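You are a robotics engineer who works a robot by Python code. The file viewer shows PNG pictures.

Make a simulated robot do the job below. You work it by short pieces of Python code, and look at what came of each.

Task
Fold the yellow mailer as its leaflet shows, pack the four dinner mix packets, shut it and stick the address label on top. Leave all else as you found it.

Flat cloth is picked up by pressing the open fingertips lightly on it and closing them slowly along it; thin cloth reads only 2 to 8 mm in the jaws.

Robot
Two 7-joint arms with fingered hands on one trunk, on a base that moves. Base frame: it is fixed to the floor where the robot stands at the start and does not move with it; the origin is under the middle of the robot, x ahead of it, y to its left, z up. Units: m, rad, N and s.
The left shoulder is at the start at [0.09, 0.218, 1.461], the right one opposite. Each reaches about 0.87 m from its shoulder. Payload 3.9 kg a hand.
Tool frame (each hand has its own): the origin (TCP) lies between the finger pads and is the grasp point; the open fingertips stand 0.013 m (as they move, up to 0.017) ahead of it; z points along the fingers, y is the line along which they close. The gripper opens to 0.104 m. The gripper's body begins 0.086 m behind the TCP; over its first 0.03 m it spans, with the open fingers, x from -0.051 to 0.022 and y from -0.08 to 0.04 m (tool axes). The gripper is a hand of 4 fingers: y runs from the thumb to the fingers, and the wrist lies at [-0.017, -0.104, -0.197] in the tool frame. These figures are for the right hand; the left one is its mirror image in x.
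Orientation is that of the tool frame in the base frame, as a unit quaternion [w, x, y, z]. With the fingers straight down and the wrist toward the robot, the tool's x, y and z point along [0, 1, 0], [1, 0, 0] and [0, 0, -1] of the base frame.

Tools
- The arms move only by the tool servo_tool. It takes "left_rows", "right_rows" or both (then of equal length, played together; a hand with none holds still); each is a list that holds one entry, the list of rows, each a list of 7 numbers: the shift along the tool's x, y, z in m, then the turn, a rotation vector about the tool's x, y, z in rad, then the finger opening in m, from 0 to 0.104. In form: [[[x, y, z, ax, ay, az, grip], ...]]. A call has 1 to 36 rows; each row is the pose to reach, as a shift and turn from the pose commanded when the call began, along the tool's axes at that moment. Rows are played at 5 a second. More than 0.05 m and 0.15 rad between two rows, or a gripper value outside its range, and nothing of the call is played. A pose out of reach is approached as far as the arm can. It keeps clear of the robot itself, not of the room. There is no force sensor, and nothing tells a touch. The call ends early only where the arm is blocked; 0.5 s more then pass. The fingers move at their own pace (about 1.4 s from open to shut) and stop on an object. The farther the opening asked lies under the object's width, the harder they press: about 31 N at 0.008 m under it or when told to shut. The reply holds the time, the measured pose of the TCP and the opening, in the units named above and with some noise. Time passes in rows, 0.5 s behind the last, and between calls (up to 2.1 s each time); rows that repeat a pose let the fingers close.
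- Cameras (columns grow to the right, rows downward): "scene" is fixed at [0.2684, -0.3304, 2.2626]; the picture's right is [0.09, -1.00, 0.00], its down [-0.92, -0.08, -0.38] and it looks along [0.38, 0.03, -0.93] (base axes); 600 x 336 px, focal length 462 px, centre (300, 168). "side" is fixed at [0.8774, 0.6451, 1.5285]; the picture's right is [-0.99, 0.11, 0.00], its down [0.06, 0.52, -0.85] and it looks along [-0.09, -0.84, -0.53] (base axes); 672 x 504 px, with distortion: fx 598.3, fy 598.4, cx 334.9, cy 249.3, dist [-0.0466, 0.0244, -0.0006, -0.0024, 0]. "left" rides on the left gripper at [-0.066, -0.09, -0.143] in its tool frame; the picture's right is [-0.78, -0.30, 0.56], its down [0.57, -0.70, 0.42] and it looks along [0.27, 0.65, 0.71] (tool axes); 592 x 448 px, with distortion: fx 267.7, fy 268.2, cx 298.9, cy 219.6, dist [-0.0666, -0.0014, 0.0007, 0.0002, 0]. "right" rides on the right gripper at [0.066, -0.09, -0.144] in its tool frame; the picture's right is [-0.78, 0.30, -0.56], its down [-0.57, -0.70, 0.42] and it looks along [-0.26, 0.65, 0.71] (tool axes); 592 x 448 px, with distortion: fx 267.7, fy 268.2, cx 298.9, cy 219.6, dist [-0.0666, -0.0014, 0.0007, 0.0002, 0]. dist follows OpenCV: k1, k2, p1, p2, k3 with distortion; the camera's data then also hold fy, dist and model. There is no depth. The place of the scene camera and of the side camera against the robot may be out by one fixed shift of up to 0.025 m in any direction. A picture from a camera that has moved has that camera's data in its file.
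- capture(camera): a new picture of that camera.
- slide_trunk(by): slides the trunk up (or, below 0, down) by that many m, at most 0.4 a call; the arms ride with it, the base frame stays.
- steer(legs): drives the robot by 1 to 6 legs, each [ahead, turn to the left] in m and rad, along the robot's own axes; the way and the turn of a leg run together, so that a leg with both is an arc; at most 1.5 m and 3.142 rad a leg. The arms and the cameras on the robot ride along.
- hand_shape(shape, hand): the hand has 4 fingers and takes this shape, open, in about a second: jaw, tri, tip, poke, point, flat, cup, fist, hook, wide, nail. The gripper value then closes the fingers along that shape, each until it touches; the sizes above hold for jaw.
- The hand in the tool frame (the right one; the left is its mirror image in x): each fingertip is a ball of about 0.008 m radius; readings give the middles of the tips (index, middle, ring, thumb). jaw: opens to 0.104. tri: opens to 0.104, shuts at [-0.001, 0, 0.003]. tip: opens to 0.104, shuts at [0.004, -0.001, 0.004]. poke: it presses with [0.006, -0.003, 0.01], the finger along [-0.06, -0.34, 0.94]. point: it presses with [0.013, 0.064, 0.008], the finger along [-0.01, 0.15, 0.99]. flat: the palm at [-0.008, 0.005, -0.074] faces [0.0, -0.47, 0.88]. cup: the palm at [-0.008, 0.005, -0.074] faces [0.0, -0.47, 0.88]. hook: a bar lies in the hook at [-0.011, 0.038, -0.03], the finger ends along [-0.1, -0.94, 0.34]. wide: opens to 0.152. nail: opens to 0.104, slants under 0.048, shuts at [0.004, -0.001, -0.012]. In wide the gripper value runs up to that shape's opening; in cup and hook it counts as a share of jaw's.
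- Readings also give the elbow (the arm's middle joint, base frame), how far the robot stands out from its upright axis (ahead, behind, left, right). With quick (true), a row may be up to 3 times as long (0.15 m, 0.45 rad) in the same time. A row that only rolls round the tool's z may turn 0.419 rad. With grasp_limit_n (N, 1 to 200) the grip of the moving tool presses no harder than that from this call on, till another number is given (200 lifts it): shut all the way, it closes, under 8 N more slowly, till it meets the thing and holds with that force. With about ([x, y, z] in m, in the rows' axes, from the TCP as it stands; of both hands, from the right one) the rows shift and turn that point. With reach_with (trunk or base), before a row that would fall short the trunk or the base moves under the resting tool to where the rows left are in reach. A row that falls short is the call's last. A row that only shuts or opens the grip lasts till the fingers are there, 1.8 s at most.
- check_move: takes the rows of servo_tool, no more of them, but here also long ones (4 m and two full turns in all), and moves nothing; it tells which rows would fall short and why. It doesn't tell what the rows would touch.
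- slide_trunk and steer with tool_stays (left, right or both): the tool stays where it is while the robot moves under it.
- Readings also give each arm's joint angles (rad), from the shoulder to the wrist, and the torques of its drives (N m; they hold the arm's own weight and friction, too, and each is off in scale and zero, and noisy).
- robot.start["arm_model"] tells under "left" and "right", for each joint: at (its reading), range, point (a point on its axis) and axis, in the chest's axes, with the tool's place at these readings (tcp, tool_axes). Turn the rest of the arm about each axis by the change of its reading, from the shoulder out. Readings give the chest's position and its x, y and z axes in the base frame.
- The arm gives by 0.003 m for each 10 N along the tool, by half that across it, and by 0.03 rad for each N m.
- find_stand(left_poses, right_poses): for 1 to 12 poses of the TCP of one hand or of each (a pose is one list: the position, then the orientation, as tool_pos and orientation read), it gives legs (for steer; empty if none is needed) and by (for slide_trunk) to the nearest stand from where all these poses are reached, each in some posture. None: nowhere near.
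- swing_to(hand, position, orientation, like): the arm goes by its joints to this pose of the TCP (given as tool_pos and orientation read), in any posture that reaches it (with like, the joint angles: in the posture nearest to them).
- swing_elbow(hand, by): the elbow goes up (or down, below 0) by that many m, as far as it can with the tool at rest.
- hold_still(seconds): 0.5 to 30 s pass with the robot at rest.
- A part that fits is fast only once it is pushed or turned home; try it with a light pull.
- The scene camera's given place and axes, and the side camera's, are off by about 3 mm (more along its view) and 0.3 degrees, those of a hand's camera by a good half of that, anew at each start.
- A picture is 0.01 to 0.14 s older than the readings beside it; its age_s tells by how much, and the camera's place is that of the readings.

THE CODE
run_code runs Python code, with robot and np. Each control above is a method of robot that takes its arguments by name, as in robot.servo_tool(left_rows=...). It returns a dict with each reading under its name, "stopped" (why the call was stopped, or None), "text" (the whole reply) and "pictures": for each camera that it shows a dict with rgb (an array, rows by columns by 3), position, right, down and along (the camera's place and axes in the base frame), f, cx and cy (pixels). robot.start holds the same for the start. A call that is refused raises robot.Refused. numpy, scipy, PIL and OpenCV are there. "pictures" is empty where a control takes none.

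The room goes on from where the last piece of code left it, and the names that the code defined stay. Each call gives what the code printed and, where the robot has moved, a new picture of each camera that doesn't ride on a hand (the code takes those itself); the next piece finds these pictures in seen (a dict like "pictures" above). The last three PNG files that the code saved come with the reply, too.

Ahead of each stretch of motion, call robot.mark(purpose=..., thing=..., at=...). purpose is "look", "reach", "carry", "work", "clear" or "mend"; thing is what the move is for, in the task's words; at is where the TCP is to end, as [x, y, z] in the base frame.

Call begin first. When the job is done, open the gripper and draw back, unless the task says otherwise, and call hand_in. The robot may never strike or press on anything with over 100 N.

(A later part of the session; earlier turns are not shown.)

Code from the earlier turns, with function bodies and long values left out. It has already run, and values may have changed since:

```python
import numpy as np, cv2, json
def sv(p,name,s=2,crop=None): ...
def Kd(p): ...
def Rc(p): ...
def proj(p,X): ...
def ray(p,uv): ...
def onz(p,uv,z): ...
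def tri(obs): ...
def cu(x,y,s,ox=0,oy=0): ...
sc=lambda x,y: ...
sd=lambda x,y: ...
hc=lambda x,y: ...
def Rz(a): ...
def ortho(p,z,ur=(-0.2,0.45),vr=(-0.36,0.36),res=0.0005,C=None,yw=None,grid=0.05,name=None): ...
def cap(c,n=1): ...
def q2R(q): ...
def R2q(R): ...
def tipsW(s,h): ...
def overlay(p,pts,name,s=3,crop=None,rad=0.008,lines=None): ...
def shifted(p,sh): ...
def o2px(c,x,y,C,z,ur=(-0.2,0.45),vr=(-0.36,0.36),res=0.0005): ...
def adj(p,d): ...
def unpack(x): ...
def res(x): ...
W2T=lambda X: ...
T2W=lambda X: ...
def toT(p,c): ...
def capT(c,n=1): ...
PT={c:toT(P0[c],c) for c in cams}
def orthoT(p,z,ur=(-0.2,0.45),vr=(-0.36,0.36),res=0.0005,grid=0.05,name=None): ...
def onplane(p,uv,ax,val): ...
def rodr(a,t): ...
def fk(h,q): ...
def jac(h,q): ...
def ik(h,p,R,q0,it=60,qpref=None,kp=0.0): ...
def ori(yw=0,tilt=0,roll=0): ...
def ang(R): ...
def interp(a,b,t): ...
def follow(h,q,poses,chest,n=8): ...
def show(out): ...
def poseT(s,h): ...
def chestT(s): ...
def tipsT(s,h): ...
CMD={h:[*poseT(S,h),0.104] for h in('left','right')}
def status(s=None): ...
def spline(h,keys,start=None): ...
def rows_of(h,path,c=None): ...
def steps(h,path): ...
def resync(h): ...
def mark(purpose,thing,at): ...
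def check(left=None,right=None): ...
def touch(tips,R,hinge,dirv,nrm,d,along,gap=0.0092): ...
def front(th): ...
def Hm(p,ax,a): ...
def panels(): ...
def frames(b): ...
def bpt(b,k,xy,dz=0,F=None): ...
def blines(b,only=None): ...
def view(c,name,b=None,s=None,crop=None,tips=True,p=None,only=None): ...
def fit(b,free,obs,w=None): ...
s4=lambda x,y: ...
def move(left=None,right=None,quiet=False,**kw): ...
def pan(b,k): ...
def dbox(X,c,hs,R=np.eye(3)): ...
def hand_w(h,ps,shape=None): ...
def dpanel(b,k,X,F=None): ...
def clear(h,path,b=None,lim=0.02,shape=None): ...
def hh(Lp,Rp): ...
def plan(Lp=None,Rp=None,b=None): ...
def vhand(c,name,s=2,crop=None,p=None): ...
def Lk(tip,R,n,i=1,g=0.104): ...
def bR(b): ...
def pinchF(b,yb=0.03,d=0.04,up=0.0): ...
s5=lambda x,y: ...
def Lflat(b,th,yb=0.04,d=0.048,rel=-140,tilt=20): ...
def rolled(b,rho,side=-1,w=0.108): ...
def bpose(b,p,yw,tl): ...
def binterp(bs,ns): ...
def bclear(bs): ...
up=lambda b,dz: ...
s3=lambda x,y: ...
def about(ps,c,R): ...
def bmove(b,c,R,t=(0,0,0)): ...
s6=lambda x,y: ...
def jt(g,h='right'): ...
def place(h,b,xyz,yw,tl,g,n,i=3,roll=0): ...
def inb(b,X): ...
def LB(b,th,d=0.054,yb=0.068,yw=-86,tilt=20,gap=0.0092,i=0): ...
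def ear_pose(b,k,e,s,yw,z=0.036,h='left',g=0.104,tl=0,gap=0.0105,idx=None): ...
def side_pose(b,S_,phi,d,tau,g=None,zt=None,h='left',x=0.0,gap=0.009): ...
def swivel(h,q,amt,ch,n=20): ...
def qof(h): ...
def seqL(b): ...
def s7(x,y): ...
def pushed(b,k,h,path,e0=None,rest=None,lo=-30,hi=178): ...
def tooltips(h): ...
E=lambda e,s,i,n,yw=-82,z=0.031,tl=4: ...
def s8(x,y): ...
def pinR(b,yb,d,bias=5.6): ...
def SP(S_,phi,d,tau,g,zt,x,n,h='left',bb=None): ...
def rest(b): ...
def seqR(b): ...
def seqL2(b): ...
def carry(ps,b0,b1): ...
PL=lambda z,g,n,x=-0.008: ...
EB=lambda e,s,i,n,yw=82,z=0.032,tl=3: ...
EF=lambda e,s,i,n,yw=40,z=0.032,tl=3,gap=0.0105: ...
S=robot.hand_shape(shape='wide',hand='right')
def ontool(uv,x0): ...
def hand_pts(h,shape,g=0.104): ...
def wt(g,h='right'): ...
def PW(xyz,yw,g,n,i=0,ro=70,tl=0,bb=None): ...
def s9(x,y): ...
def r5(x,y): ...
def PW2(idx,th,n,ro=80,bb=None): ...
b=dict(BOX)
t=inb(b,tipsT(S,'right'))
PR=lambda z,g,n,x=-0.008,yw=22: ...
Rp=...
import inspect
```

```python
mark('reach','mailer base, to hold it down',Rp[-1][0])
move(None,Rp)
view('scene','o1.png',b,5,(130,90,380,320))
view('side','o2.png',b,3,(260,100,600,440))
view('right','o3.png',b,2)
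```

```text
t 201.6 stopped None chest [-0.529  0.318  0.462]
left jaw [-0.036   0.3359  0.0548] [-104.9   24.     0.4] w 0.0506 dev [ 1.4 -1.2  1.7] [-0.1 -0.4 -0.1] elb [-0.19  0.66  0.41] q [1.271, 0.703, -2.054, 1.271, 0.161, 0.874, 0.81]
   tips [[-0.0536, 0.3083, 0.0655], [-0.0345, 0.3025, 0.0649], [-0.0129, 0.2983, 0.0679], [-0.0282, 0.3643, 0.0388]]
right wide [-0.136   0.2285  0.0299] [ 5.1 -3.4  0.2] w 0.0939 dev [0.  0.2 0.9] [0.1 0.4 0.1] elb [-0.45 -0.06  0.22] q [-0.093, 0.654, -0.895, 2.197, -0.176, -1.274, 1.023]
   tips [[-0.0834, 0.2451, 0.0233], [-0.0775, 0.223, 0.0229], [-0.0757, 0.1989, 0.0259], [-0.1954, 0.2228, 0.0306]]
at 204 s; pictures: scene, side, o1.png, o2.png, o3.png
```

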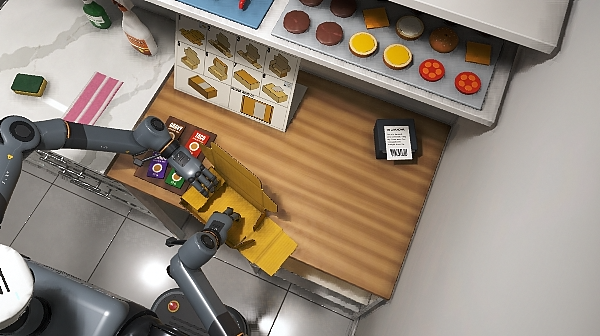

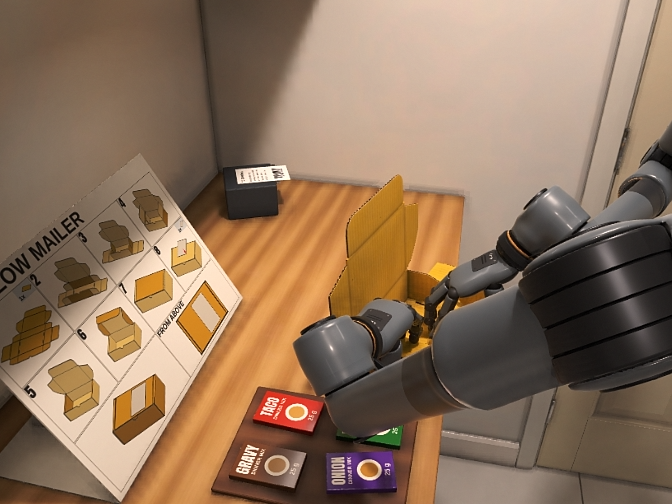

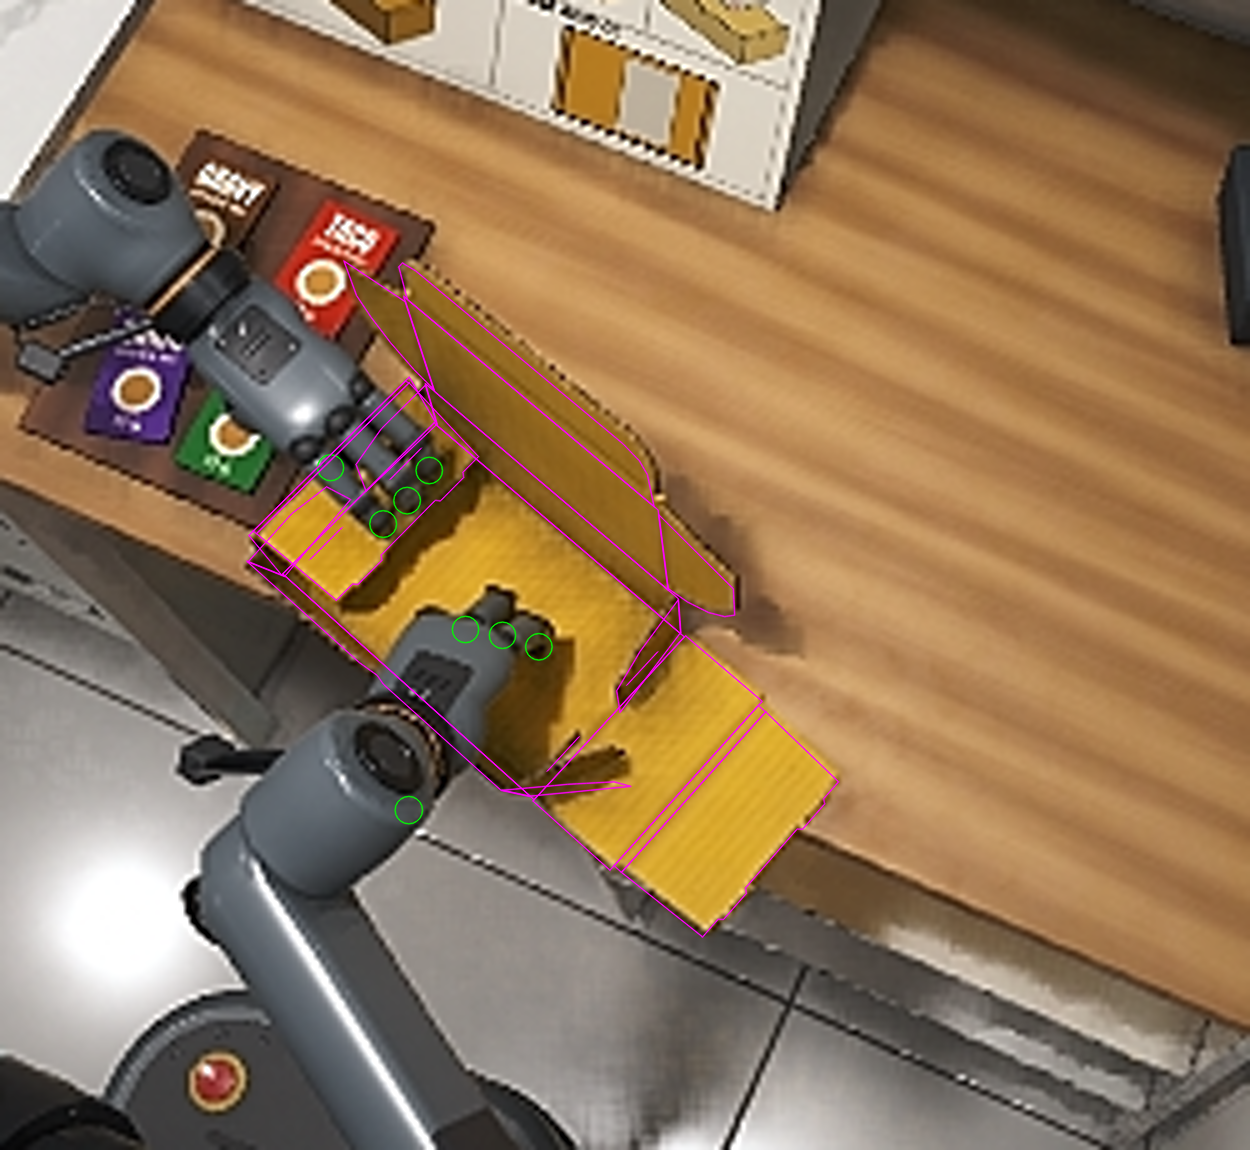

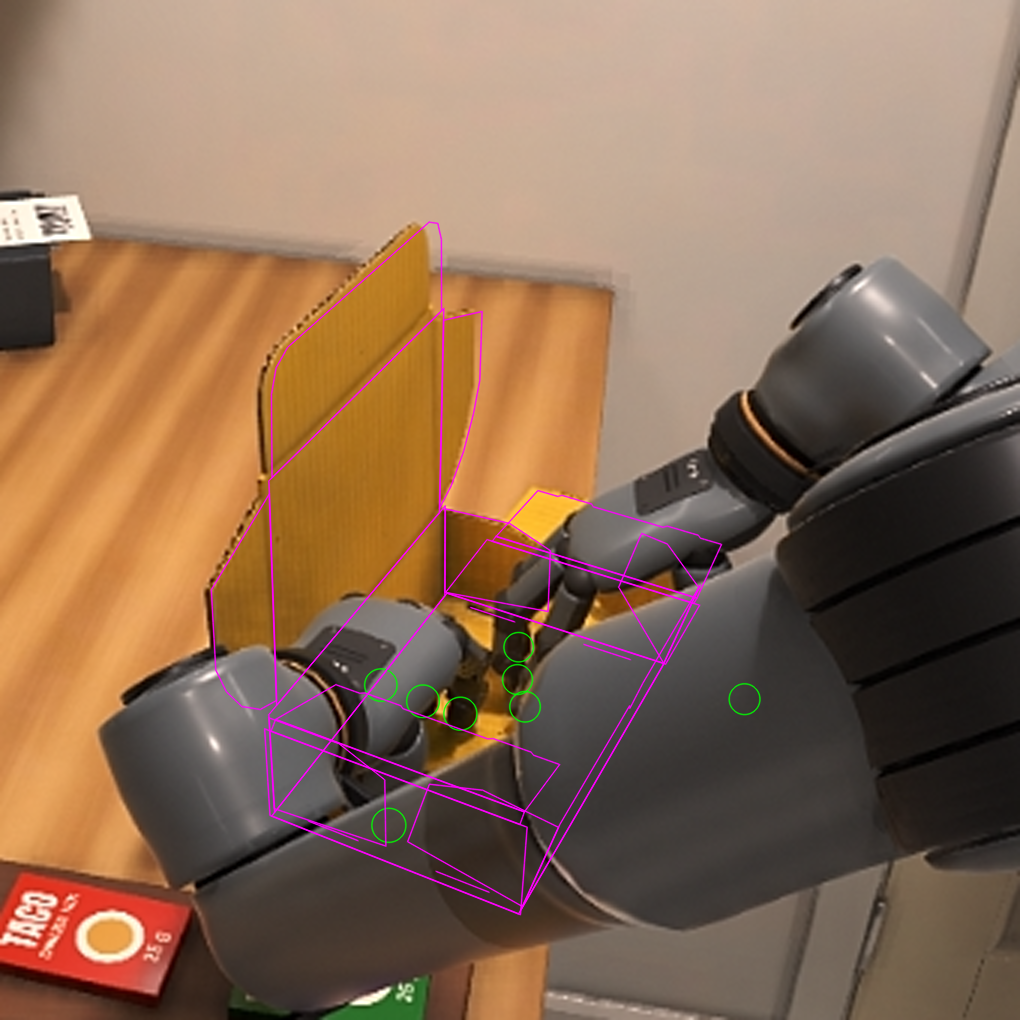

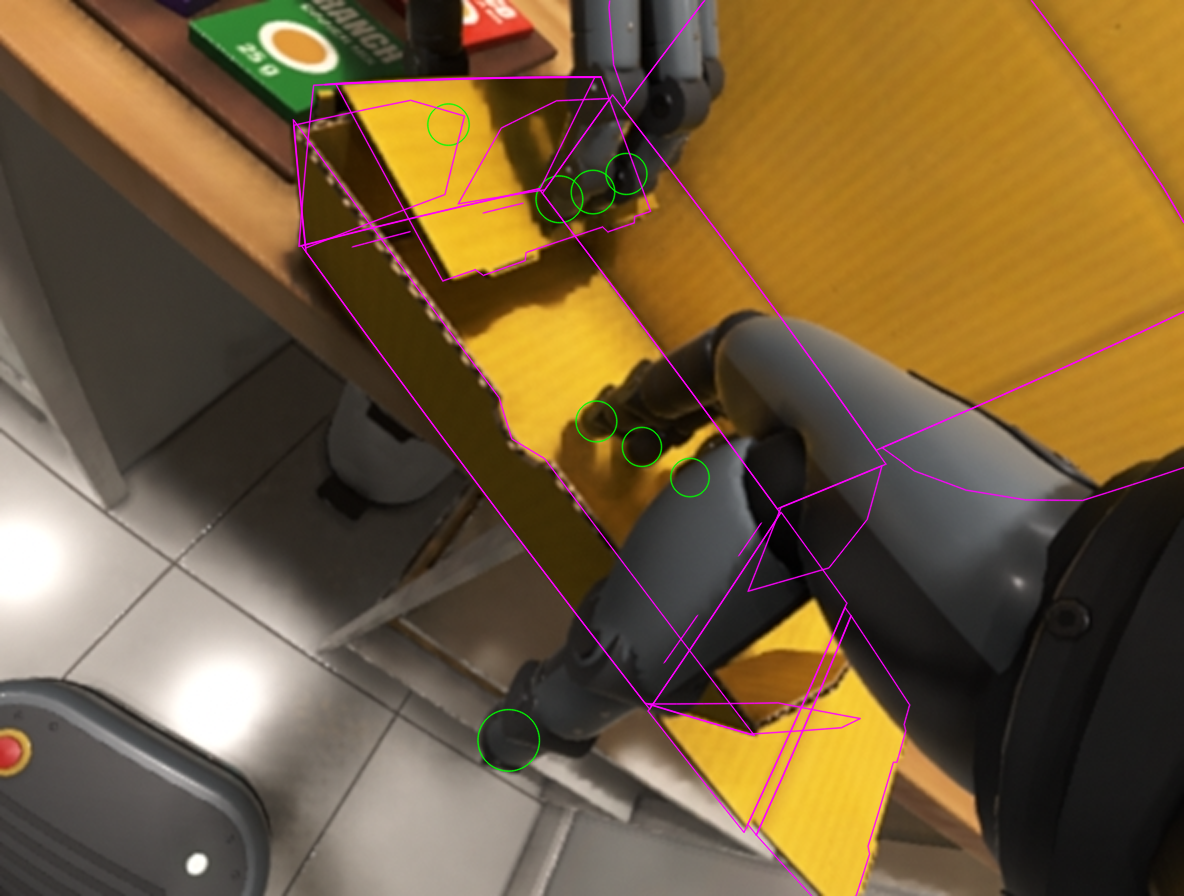

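```python
print(tooltips('right').round(1))
b['B']=83.5
for g in (0.1,0.08,0.07,0.06,0.056,0.05,0.045):
    ps=PR(0.0015,g,1)[:3]; ps=(ps[0]+[0,0,0.007],ps[1],ps[2])
    print(g,pushed(b,'F','right',[ps]),inb(b,ps[0]+jt(g)@ps[1].T).round(3).tolist())
view('right','o3.png',None,4,(120,20,380,280),tips=False)
```

```text
[[ 0.1 -3.8 -0.5]
 [ 0.4  0.1 -0.4]
 [ 0.  -0.4  0.5]
 [-0.4 -1.6  1.7]]
0.1 [(78, 'tp')] [[-0.017, -0.009, 0.008], [-0.008, -0.03, 0.008], [0.001, -0.052, 0.012], [-0.119, -0.063, 0.017]]
0.08 [(78, 'tp')] [[-0.016, -0.01, 0.008], [-0.008, -0.03, 0.008], [0.001, -0.051, 0.012], [-0.101, -0.056, 0.016]]
0.07 [(78, 'tp')] [[-0.016, -0.01, 0.008], [-0.008, -0.03, 0.008], [0.001, -0.051, 0.012], [-0.092, -0.052, 0.015]]
0.06 [(84, 'tp')] [[-0.016, -0.011, 0.008], [-0.008, -0.03, 0.008], [0.0, -0.05, 0.012], [-0.082, -0.048, 0.015]]
0.056 [(87, 'tp')] [[-0.016, -0.011, 0.008], [-0.008, -0.03, 0.008], [0.0, -0.05, 0.012], [-0.079, -0.047, 0.014]]
0.05 [(104, 'ttip')] [[-0.016, -0.011, 0.008], [-0.008, -0.03, 0.008], [0.0, -0.05, 0.012], [-0.073, -0.044, 0.014]]
0.045 [(133, 'ttip')] [[-0.016, -0.011, 0.008], [-0.008, -0.03, 0.008], [0.0, -0.05, 0.012], [-0.069, -0.043, 0.014]]
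at 204 s; pictures: o3.png
```

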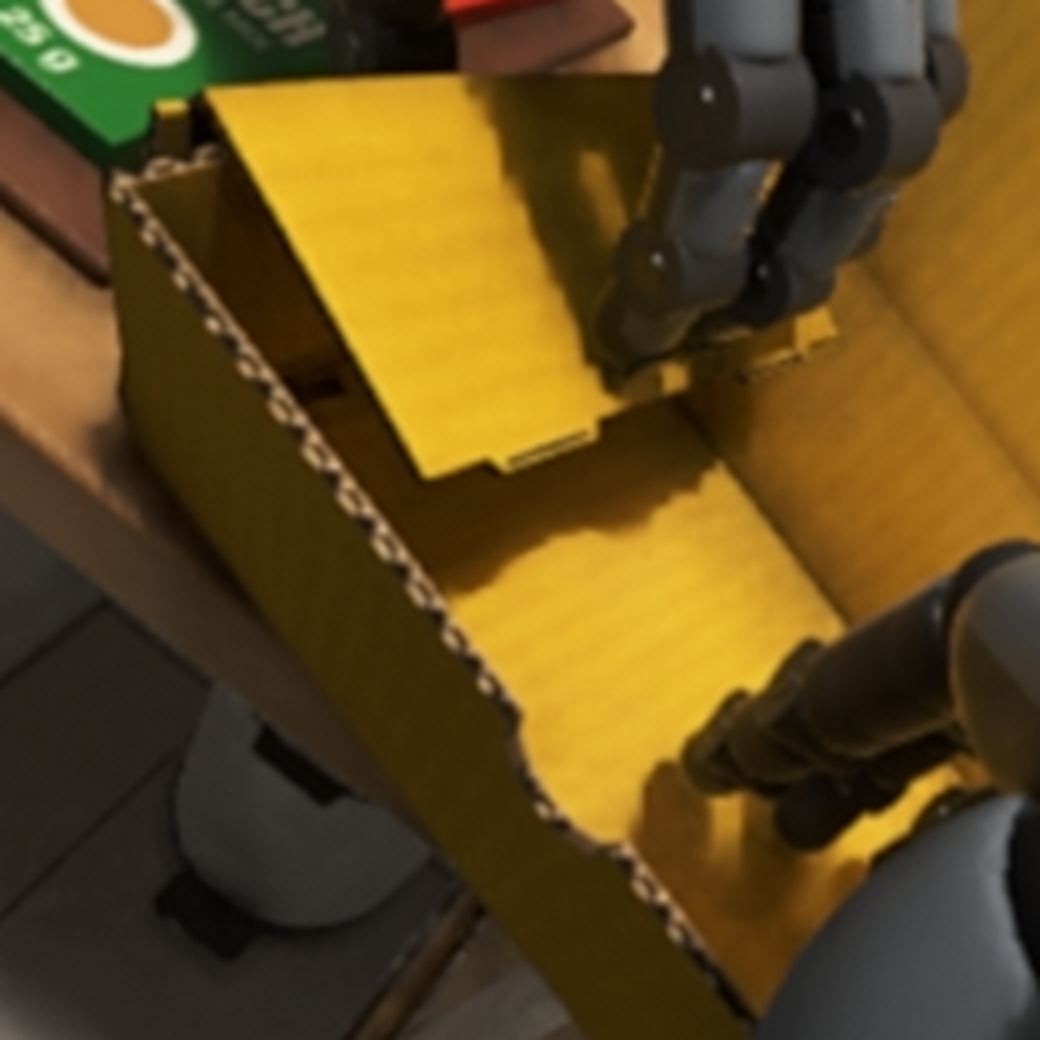

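```python
Rp=spline('right',[PR(0.0015,0.097,3),PR(0.0015,0.056,5)])
plan(None,Rp)
mark('work','mailer: hold the base and stand the front wall up',Rp[-1][0])
move(None,Rp)
view('scene','o1.png',b,5,(130,90,380,320))
view('left','o2.png',b,2)
view('right','o3.png',b,2)
```

```text
right n 8 steps [0.01 0.  ]
  err 0.000 ymin -0.06 marg 0.33
  q [-0.04  0.62 -0.89  2.09 -0.16 -1.22  1.03] err 0.000 elb [-0.44 -0.05  0.21] wr [-0.21  0.21  0.21] ymin -0.05 marg 0.43 j4
every row is in reach
right 
  right near: table -7mm(mtip@4)
  hand-hand (np.float64(0.046), 'itip', 'ipip', 6)
t 206.2 stopped None chest [-0.531  0.319  0.463]
left jaw [-0.0365  0.3359  0.0534] [-104.9   24.     0.4] w 0.0505 dev [ 0.8 -1.2  0.3] [-0.1 -0.4 -0.1] elb [-0.19  0.66  0.41] q [1.269, 0.703, -2.054, 1.269, 0.161, 0.874, 0.81]
   tips [[-0.0541, 0.3084, 0.0641], [-0.0351, 0.3025, 0.0635], [-0.0134, 0.2983, 0.0665], [-0.0288, 0.3643, 0.0374]]
right wide [-0.114   0.2308  0.0148] [ 4.9 -1.5  0.5] w 0.0512 dev [0.2 0.6 7.4] [ 0.6 -1.4 -0.1] elb [-0.44 -0.06  0.22] q [-0.051, 0.63, -0.895, 2.105, -0.182, -1.206, 1.042]
   tips [[-0.078, 0.2433, 0.0091], [-0.0797, 0.2221, 0.0096], [-0.0797, 0.2018, 0.0129], [-0.1436, 0.2287, 0.0134]]
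at 206 s; pictures: scene, side, o1.png, o2.png, o3.png
```

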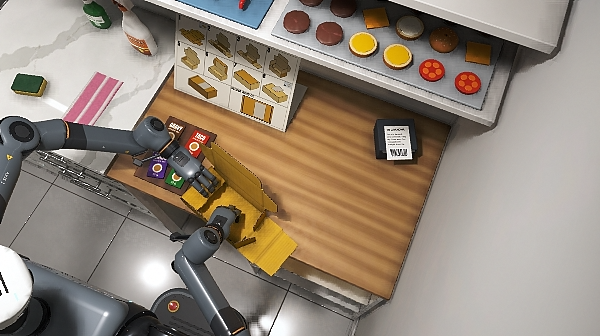

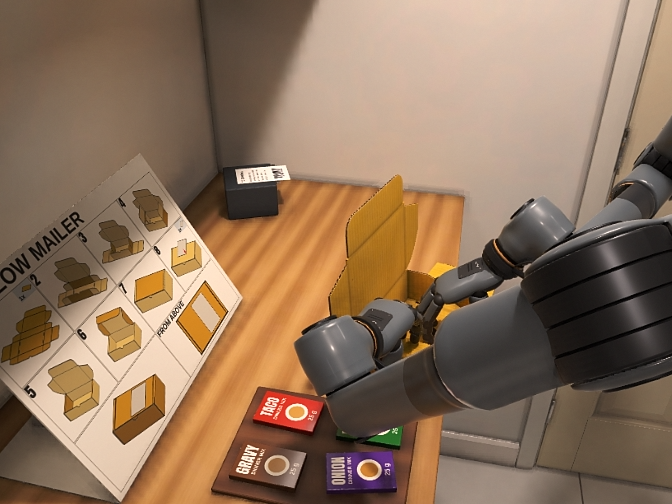

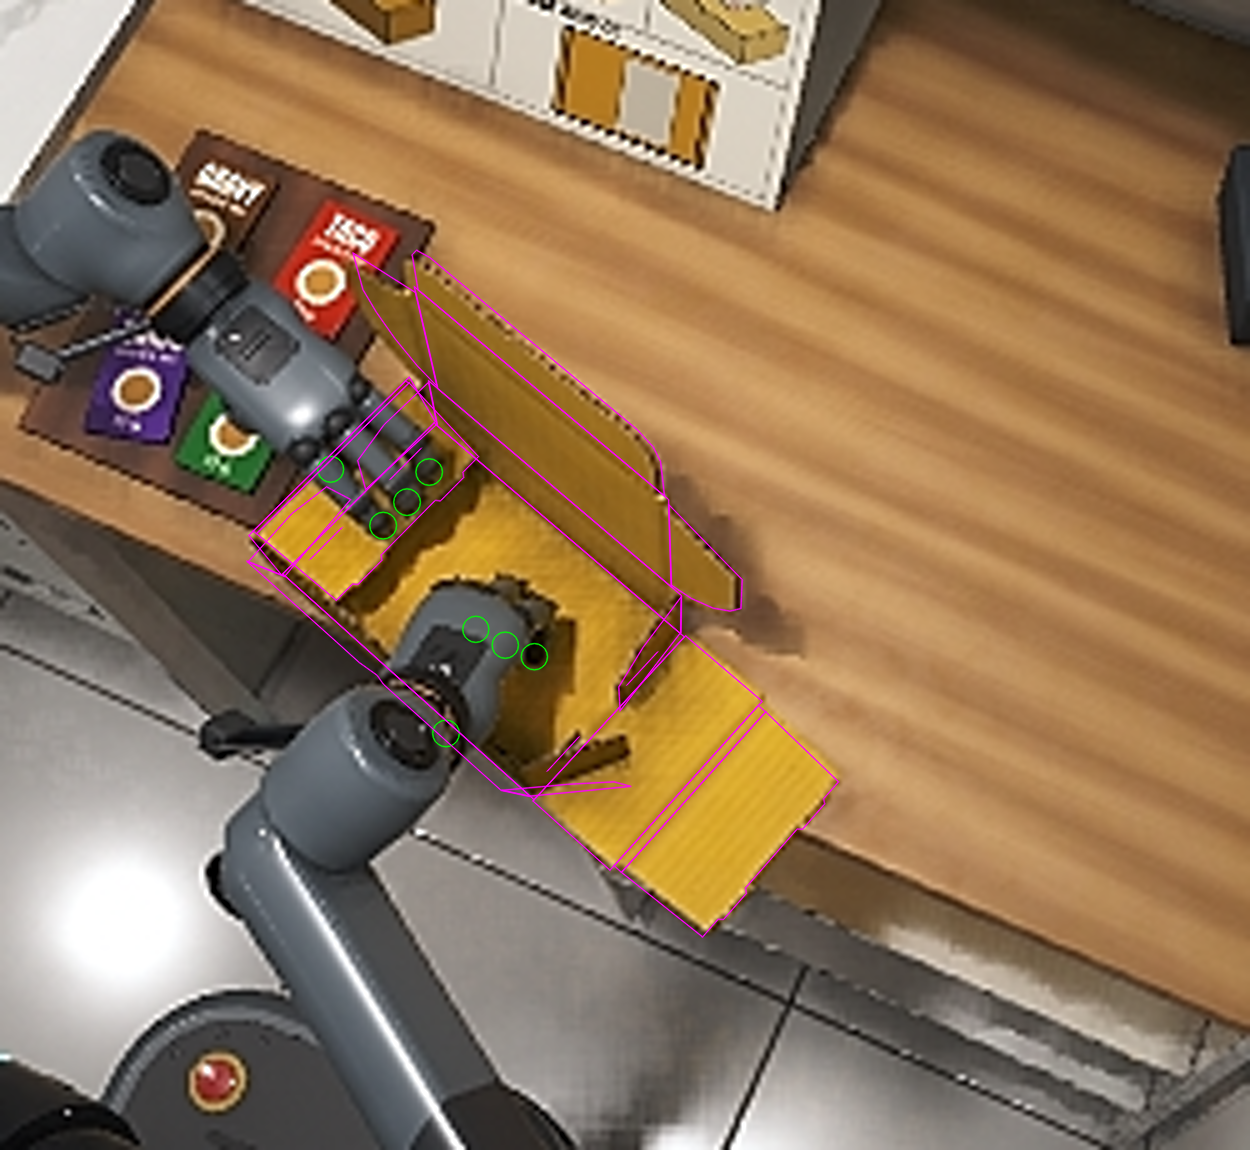

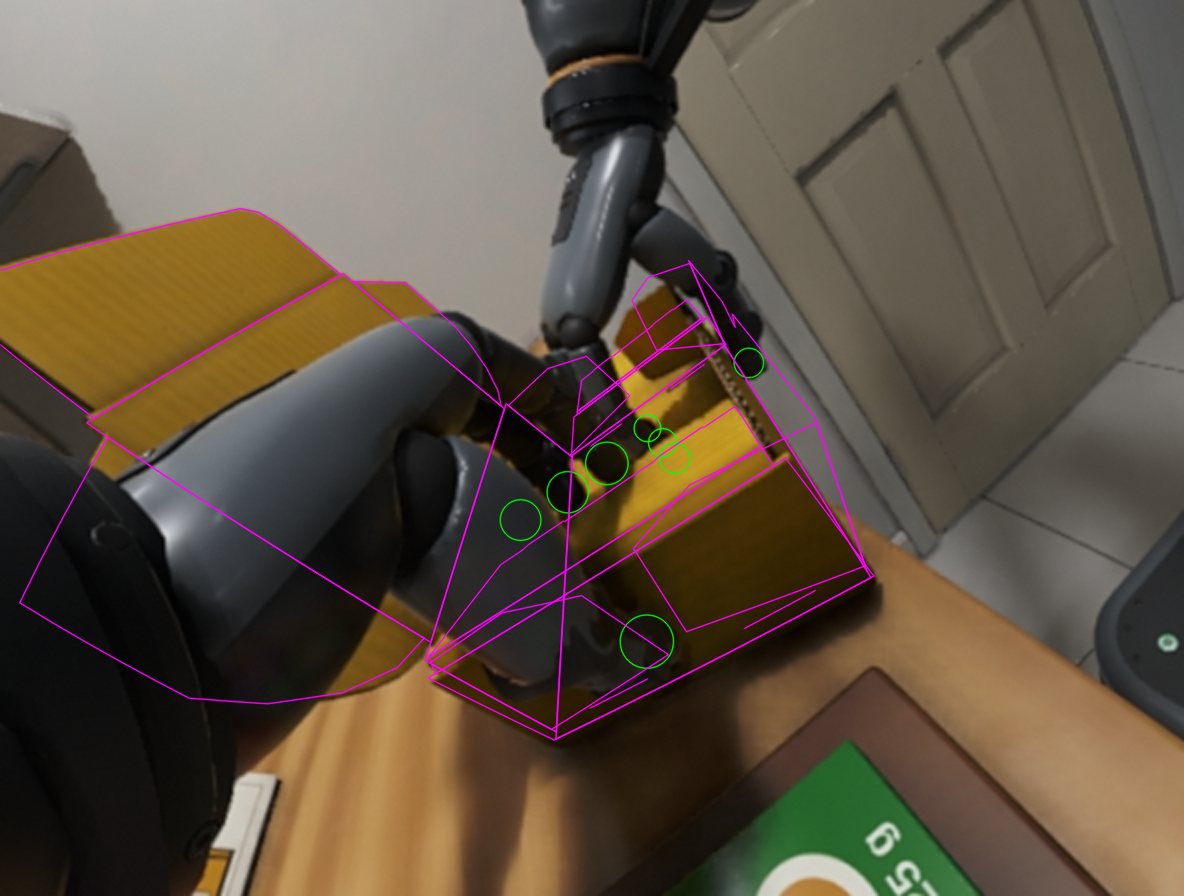

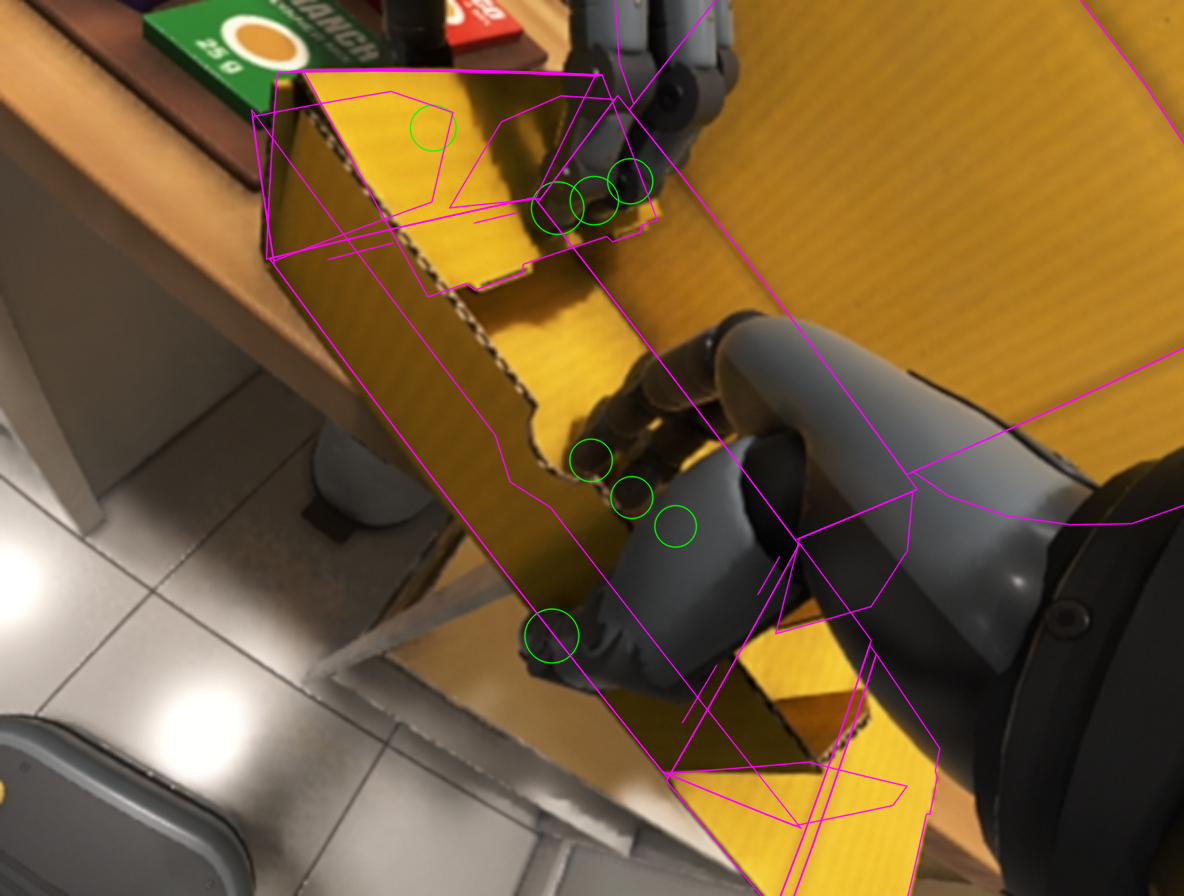

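```python
fit(b,['F'],[('right','F',(-0.129,-0.105),hc(822,770)),('right','F',(-0.129,0.105),hc(303,102))])
b['eFR']=60
print(inb(b,tipsT(S,'left')).round(4))
for k in [(86,115,0.049,0.036),(88,138,0.044,0.033),(90,160,0.040,0.03),(90,178,0.038,0.028)]:
    key,bb=SP(k[0],k[1],k[2],None,None,k[3],0.008,4); print(k,key[0].round(4),ang(key[1]),round(key[2],4),inb(b,key[0]+jt(key[2],'left')@key[1].T).round(3).tolist())
    clear('left',[key[:3]],bb,0.012)
print(CMD['left'][0],ang(CMD['left'][1]),CMD['left'][2])
view('right','o3.png',b,4,(100,20,380,280),tips=False)
```

```text
{'F': 90.5} res [4.3 1.1]
[[-0.0107  0.0592  0.0641]
 [ 0.0092  0.0592  0.0635]
 [ 0.0311  0.0615  0.0665]
 [-0.0029  0.1201  0.0374]]
(86, 115, 0.049, 0.036) [-0.0376  0.3359  0.052 ] [-107.    19.8    0. ] 0.0487 [[-0.012, 0.059, 0.059], [0.008, 0.059, 0.059], [0.029, 0.06, 0.063], [-0.003, 0.12, 0.039]]
  left near: eFL 6mm(ttip@0), eBL 10mm(ttip@0), SL 0mm(ttip@0), IL -0mm(itip@0)
(88, 138, 0.044, 0.033) [-0.0367  0.3388  0.0422] [-107.     8.2    0. ] 0.035 [[-0.012, 0.068, 0.042], [0.008, 0.068, 0.042], [0.029, 0.068, 0.046], [-0.003, 0.118, 0.036]]
  left near: eFL 4mm(ttip@0), eBL 8mm(ttip@0), SL -0mm(ttip@0), IL -0mm(mtip@0)
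(90, 160, 0.04, 0.03) [-0.0352  0.3436  0.0358] [-107.    -0.7    0. ] 0.021 [[-0.011, 0.08, 0.032], [0.008, 0.08, 0.032], [0.028, 0.08, 0.036], [-0.003, 0.117, 0.033]]
  left near: eFL 3mm(ttip@0), eBL 7mm(ttip@0), SL -0mm(ttip@0), IL -0mm(itip@0)
(90, 178, 0.038, 0.028) [-0.0336  0.3489  0.0327] [-107.    -5.8    0. ] 0.0094 [[-0.01, 0.092, 0.027], [0.008, 0.092, 0.027], [0.027, 0.091, 0.031], [-0.003, 0.117, 0.031]]
  left near: eFL 3mm(ttip@0), eBL 4mm(mtip@0), SL -0mm(ttip@0), IL -0mm(itip@0)
[-0.03738508  0.33709001  0.0530902 ] [-104.7   24.     0. ] 0.050092995899286036
at 206 s; pictures: o3.png
```

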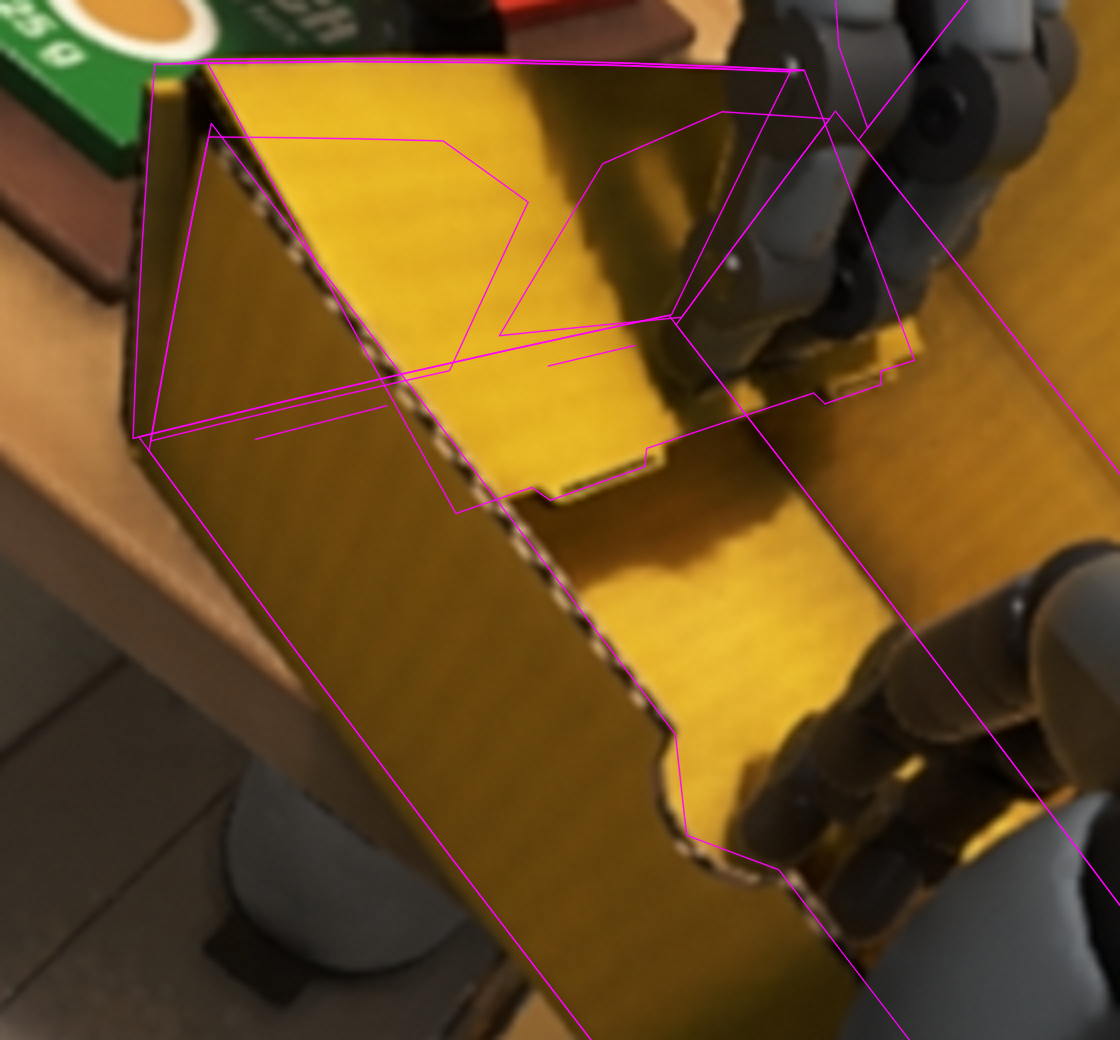

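```python
k1,b1=SP(90,125,0.047,None,None,0.035,0.008,3); k2,b2=SP(92,146,0.043,None,None,0.033,0.008,4)
Lp=spline('left',[k1,k2]); plan(Lp,None)
mark('work','mailer: roll the left inner wall over the ears',Lp[-1][0])
move(Lp)
print(inb(b,tipsT(S,'left')).round(4)); print(tooltips('left').round(1))
view('scene','o1.png',b2,5,(130,90,380,320))
view('left','o2.png',b2,2)
view('right','o3.png',b2,4,(100,20,380,280),tips=False)
```

```text
left n 7 steps [0.003 0.098]
  err 0.000 ymin 0.40 marg 0.28
  q [ 1.55  0.58 -2.29  1.36 -0.01  0.6   1.1 ] err 0.000 elb [-0.17  0.61  0.47] wr [0.01 0.43 0.24] ymin 0.40 marg 0.28 j3
every row is in reach
left 
  left near: 
  hand-hand (np.float64(0.033), 'ipip', 'ip', 6)
t 208.1 stopped None chest [-0.531  0.319  0.463]
left jaw [-0.0377  0.3395  0.0401] [-106.9   -0.6    0. ] w 0.032 dev [-0.8  1.4  1. ] [ 0.  -0.   0.1] elb [-0.16  0.61  0.47] q [1.548, 0.585, -2.281, 1.374, -0.019, 0.599, 1.112]
   tips [[-0.0527, 0.3216, 0.0366], [-0.0332, 0.3151, 0.0369], [-0.0137, 0.3116, 0.0397], [-0.0313, 0.3612, 0.038]]
right wide [-0.1139  0.2309  0.015 ] [ 4.9 -1.7  0.2] w 0.047 dev [0.3 0.8 7.6] [ 0.3 -1.2 -0.1] elb [-0.44 -0.05  0.21] q [-0.047, 0.63, -0.894, 2.105, -0.176, -1.211, 1.038]
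   tips [[-0.0828, 0.2441, 0.0102], [-0.082, 0.2227, 0.0105], [-0.0859, 0.2013, 0.0132], [-0.1461, 0.2282, 0.0129]]
[[-0.0132  0.0723  0.0366]
 [ 0.0073  0.0718  0.0369]
 [ 0.027   0.0741  0.0397]
 [-0.0044  0.1165  0.038 ]]
[[-0.6 -1.5 -0.7]
 [ 0.4 -1.  -1. ]
 [-0.4 -3.3  0.2]
 [-0.2  0.5 -0.1]]
at 209 s; pictures: scene, side, o1.png, o2.png, o3.png
```

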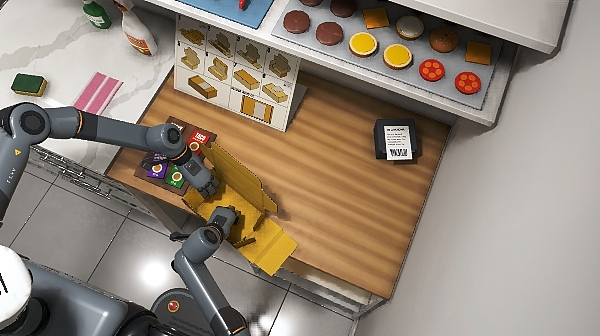

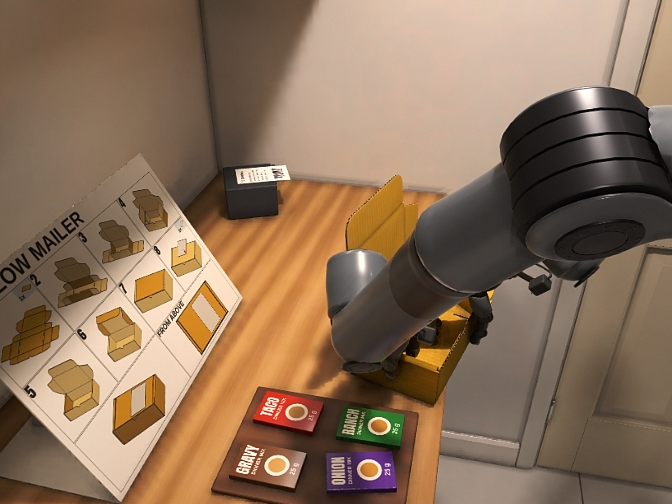

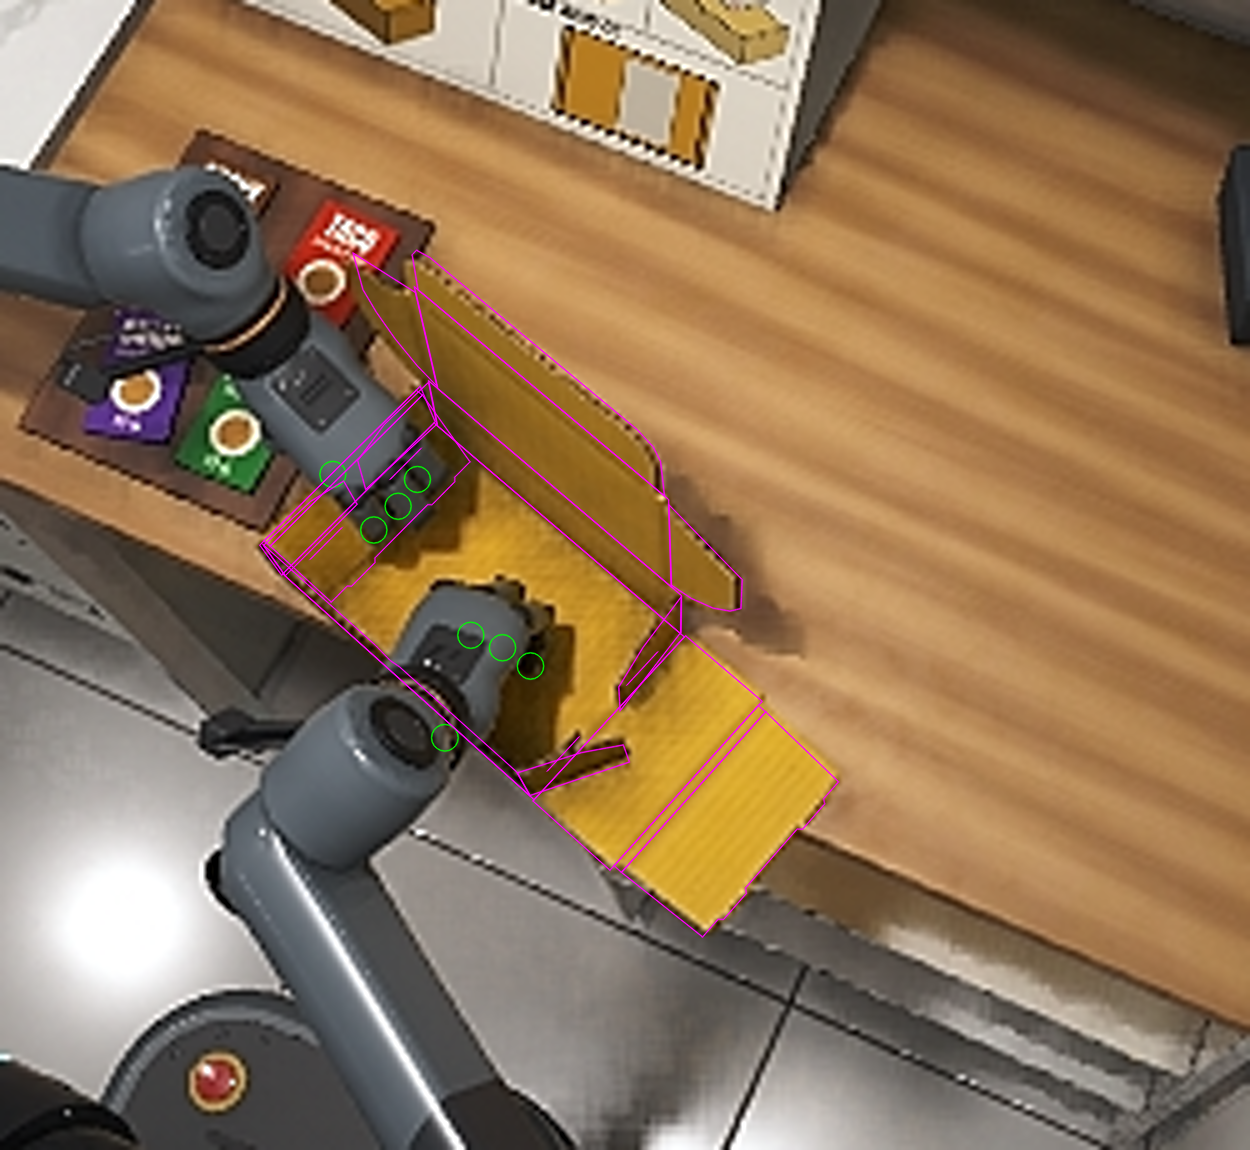

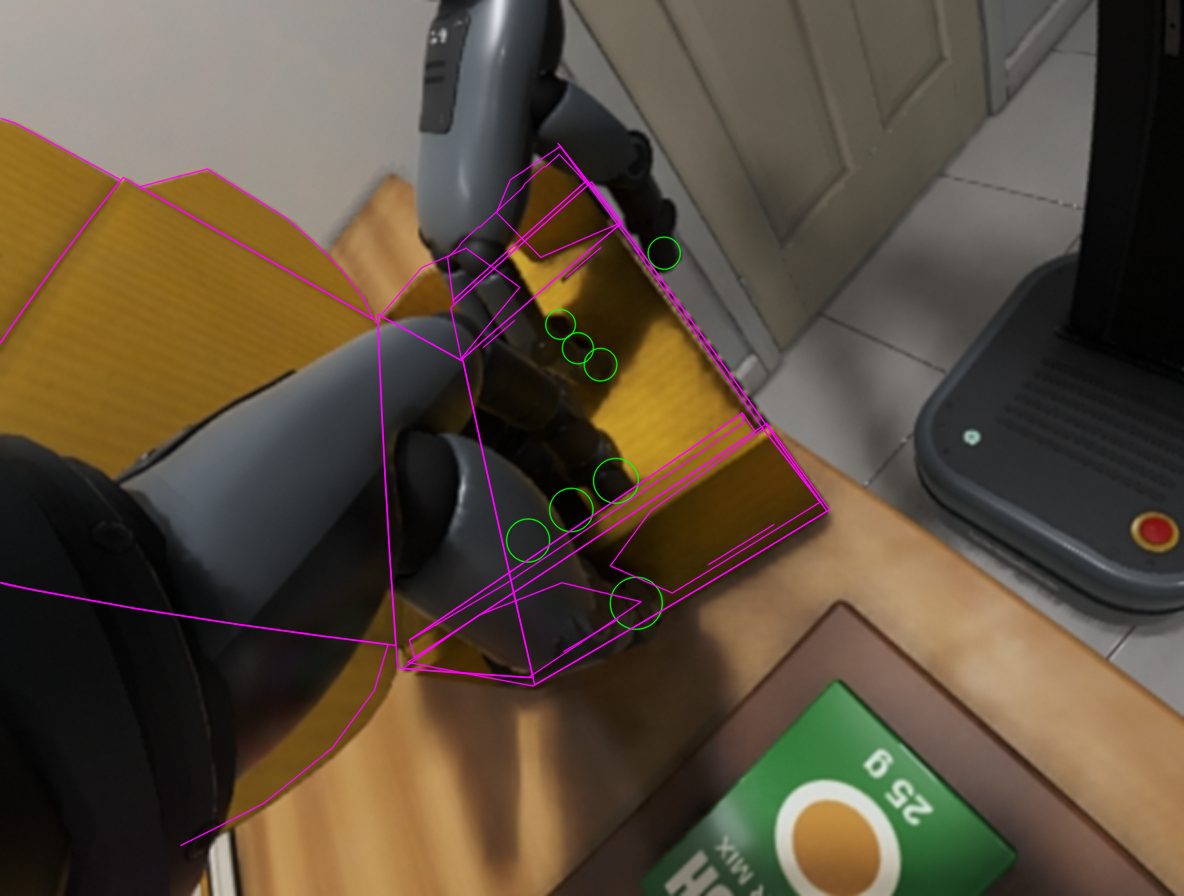

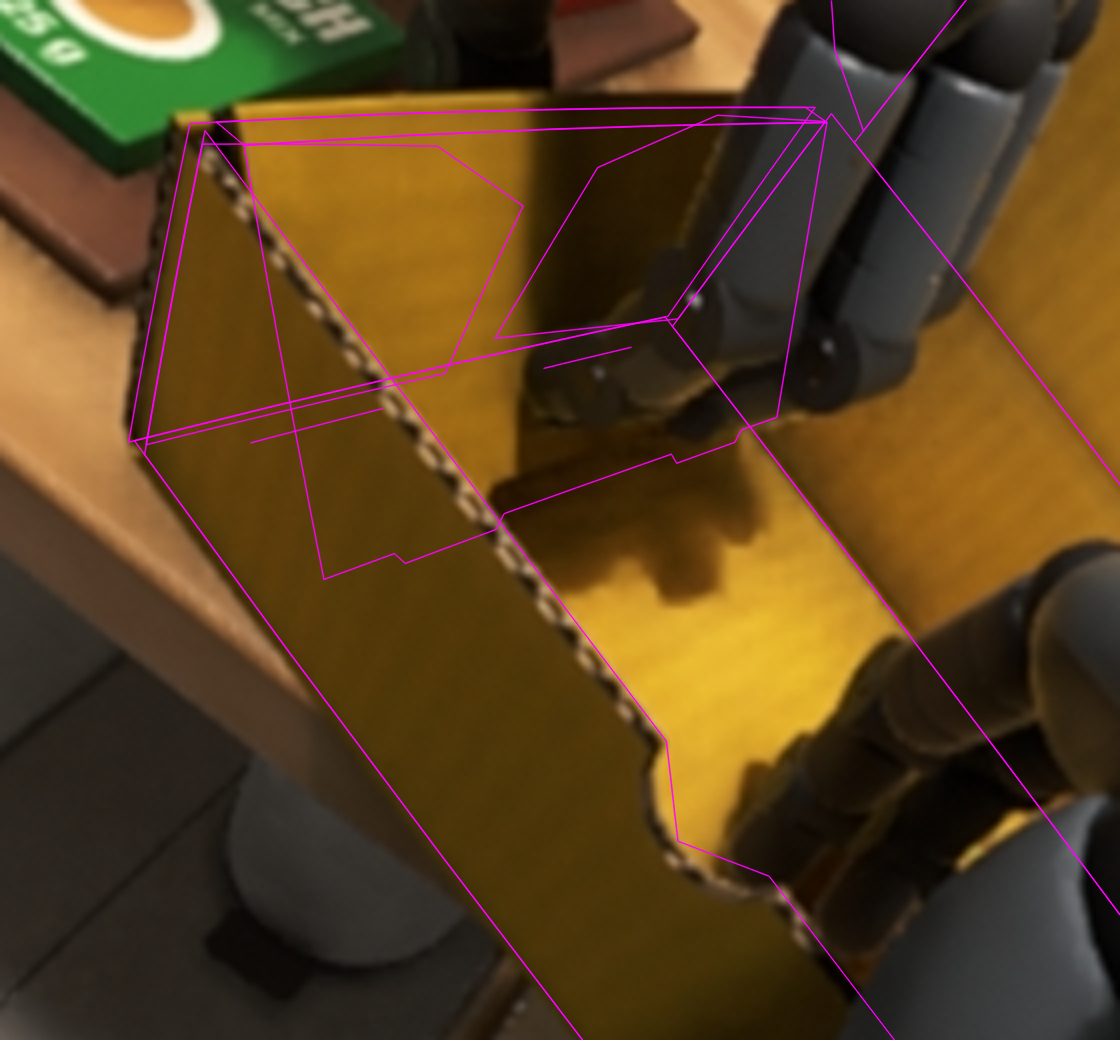

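```python
k1,b1=SP(91,163,0.043,None,None,0.028,0.006,4); k2,b2=SP(90,178,0.043,None,None,0.024,0.004,4)
k3=(k2[0]+bR(b)@np.array([0,0.0008,0]),k2[1],0.003,3)
print(ang(k2[1]),k2[2],k2[0])
Lp=spline('left',[k1,k2,k3]); plan(Lp,None); clear('left',[k2[:3]],b2,0.012)
mark('work','mailer: press the left inner wall out against the ears',Lp[-1][0])
move(Lp)
print(inb(b,tipsT(S,'left')).round(4)); print(tooltips('left').round(1))
b2=dict(b2,rL=90,IL=90)
view('scene','o1.png',b2,5,(130,90,380,320))
view('left','o2.png',b2,2)
view('right','o3.png',b2,4,(100,20,380,280),tips=False)
```

```text
[-107.    -7.9    0. ] 0.009740948066767098 [-0.0375081   0.34981213  0.02818417]
left n 11 steps [0.003 0.026]
  err 0.000 ymin 0.39 marg 0.20
  q [ 1.61  0.52 -2.37  1.38 -0.05  0.54  1.2 ] err 0.000 elb [-0.16  0.59  0.49] wr [0.   0.42 0.24] ymin 0.39 marg 0.20 j3
every row is in reach
left 
  left near: table 14mm(itip@7)
  hand-hand (np.float64(0.033), 'ipip', 'ip', 0)
  left near: base 11mm(itip@0), eFL 3mm(ttip@0), eBL 4mm(mtip@0), SL -0mm(ttip@0), IL -0mm(mtip@0)
t 210.9 stopped None chest [-0.531  0.319  0.463]
left jaw [-0.0353  0.3498  0.0315] [-107.1   -8.     0.5] w 0.0157 dev [ 2.  -0.8  3.3] [-0.1 -0.5 -0.1] elb [-0.16  0.6   0.49] q [1.623, 0.529, -2.367, 1.389, -0.059, 0.532, 1.201]
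   tips [[-0.0464, 0.341, 0.0274], [-0.0286, 0.3341, 0.029], [-0.0098, 0.3301, 0.0322], [-0.0308, 0.36, 0.0317]]
right wide [-0.1142  0.2308  0.0151] [ 4.9 -1.7  0.2] w 0.047 dev [-0.   0.7  7.7] [ 0.3 -1.2 -0.1] elb [-0.44 -0.05  0.21] q [-0.047, 0.628, -0.894, 2.103, -0.176, -1.211, 1.038]
   tips [[-0.083, 0.244, 0.0103], [-0.0823, 0.2226, 0.0106], [-0.0862, 0.2012, 0.0133], [-0.1464, 0.2281, 0.013]]
[[-0.013   0.0927  0.0274]
 [ 0.0061  0.0912  0.029 ]
 [ 0.0252  0.093   0.0322]
 [-0.0035  0.1154  0.0317]]
[[-1.   2.6 -1.6]
 [ 0.   3.8 -3.2]
 [-0.   1.6 -2. ]
 [ 1.3 -1.5 -1.5]]
at 211 s; pictures: scene, side, o1.png, o2.png, o3.png
```

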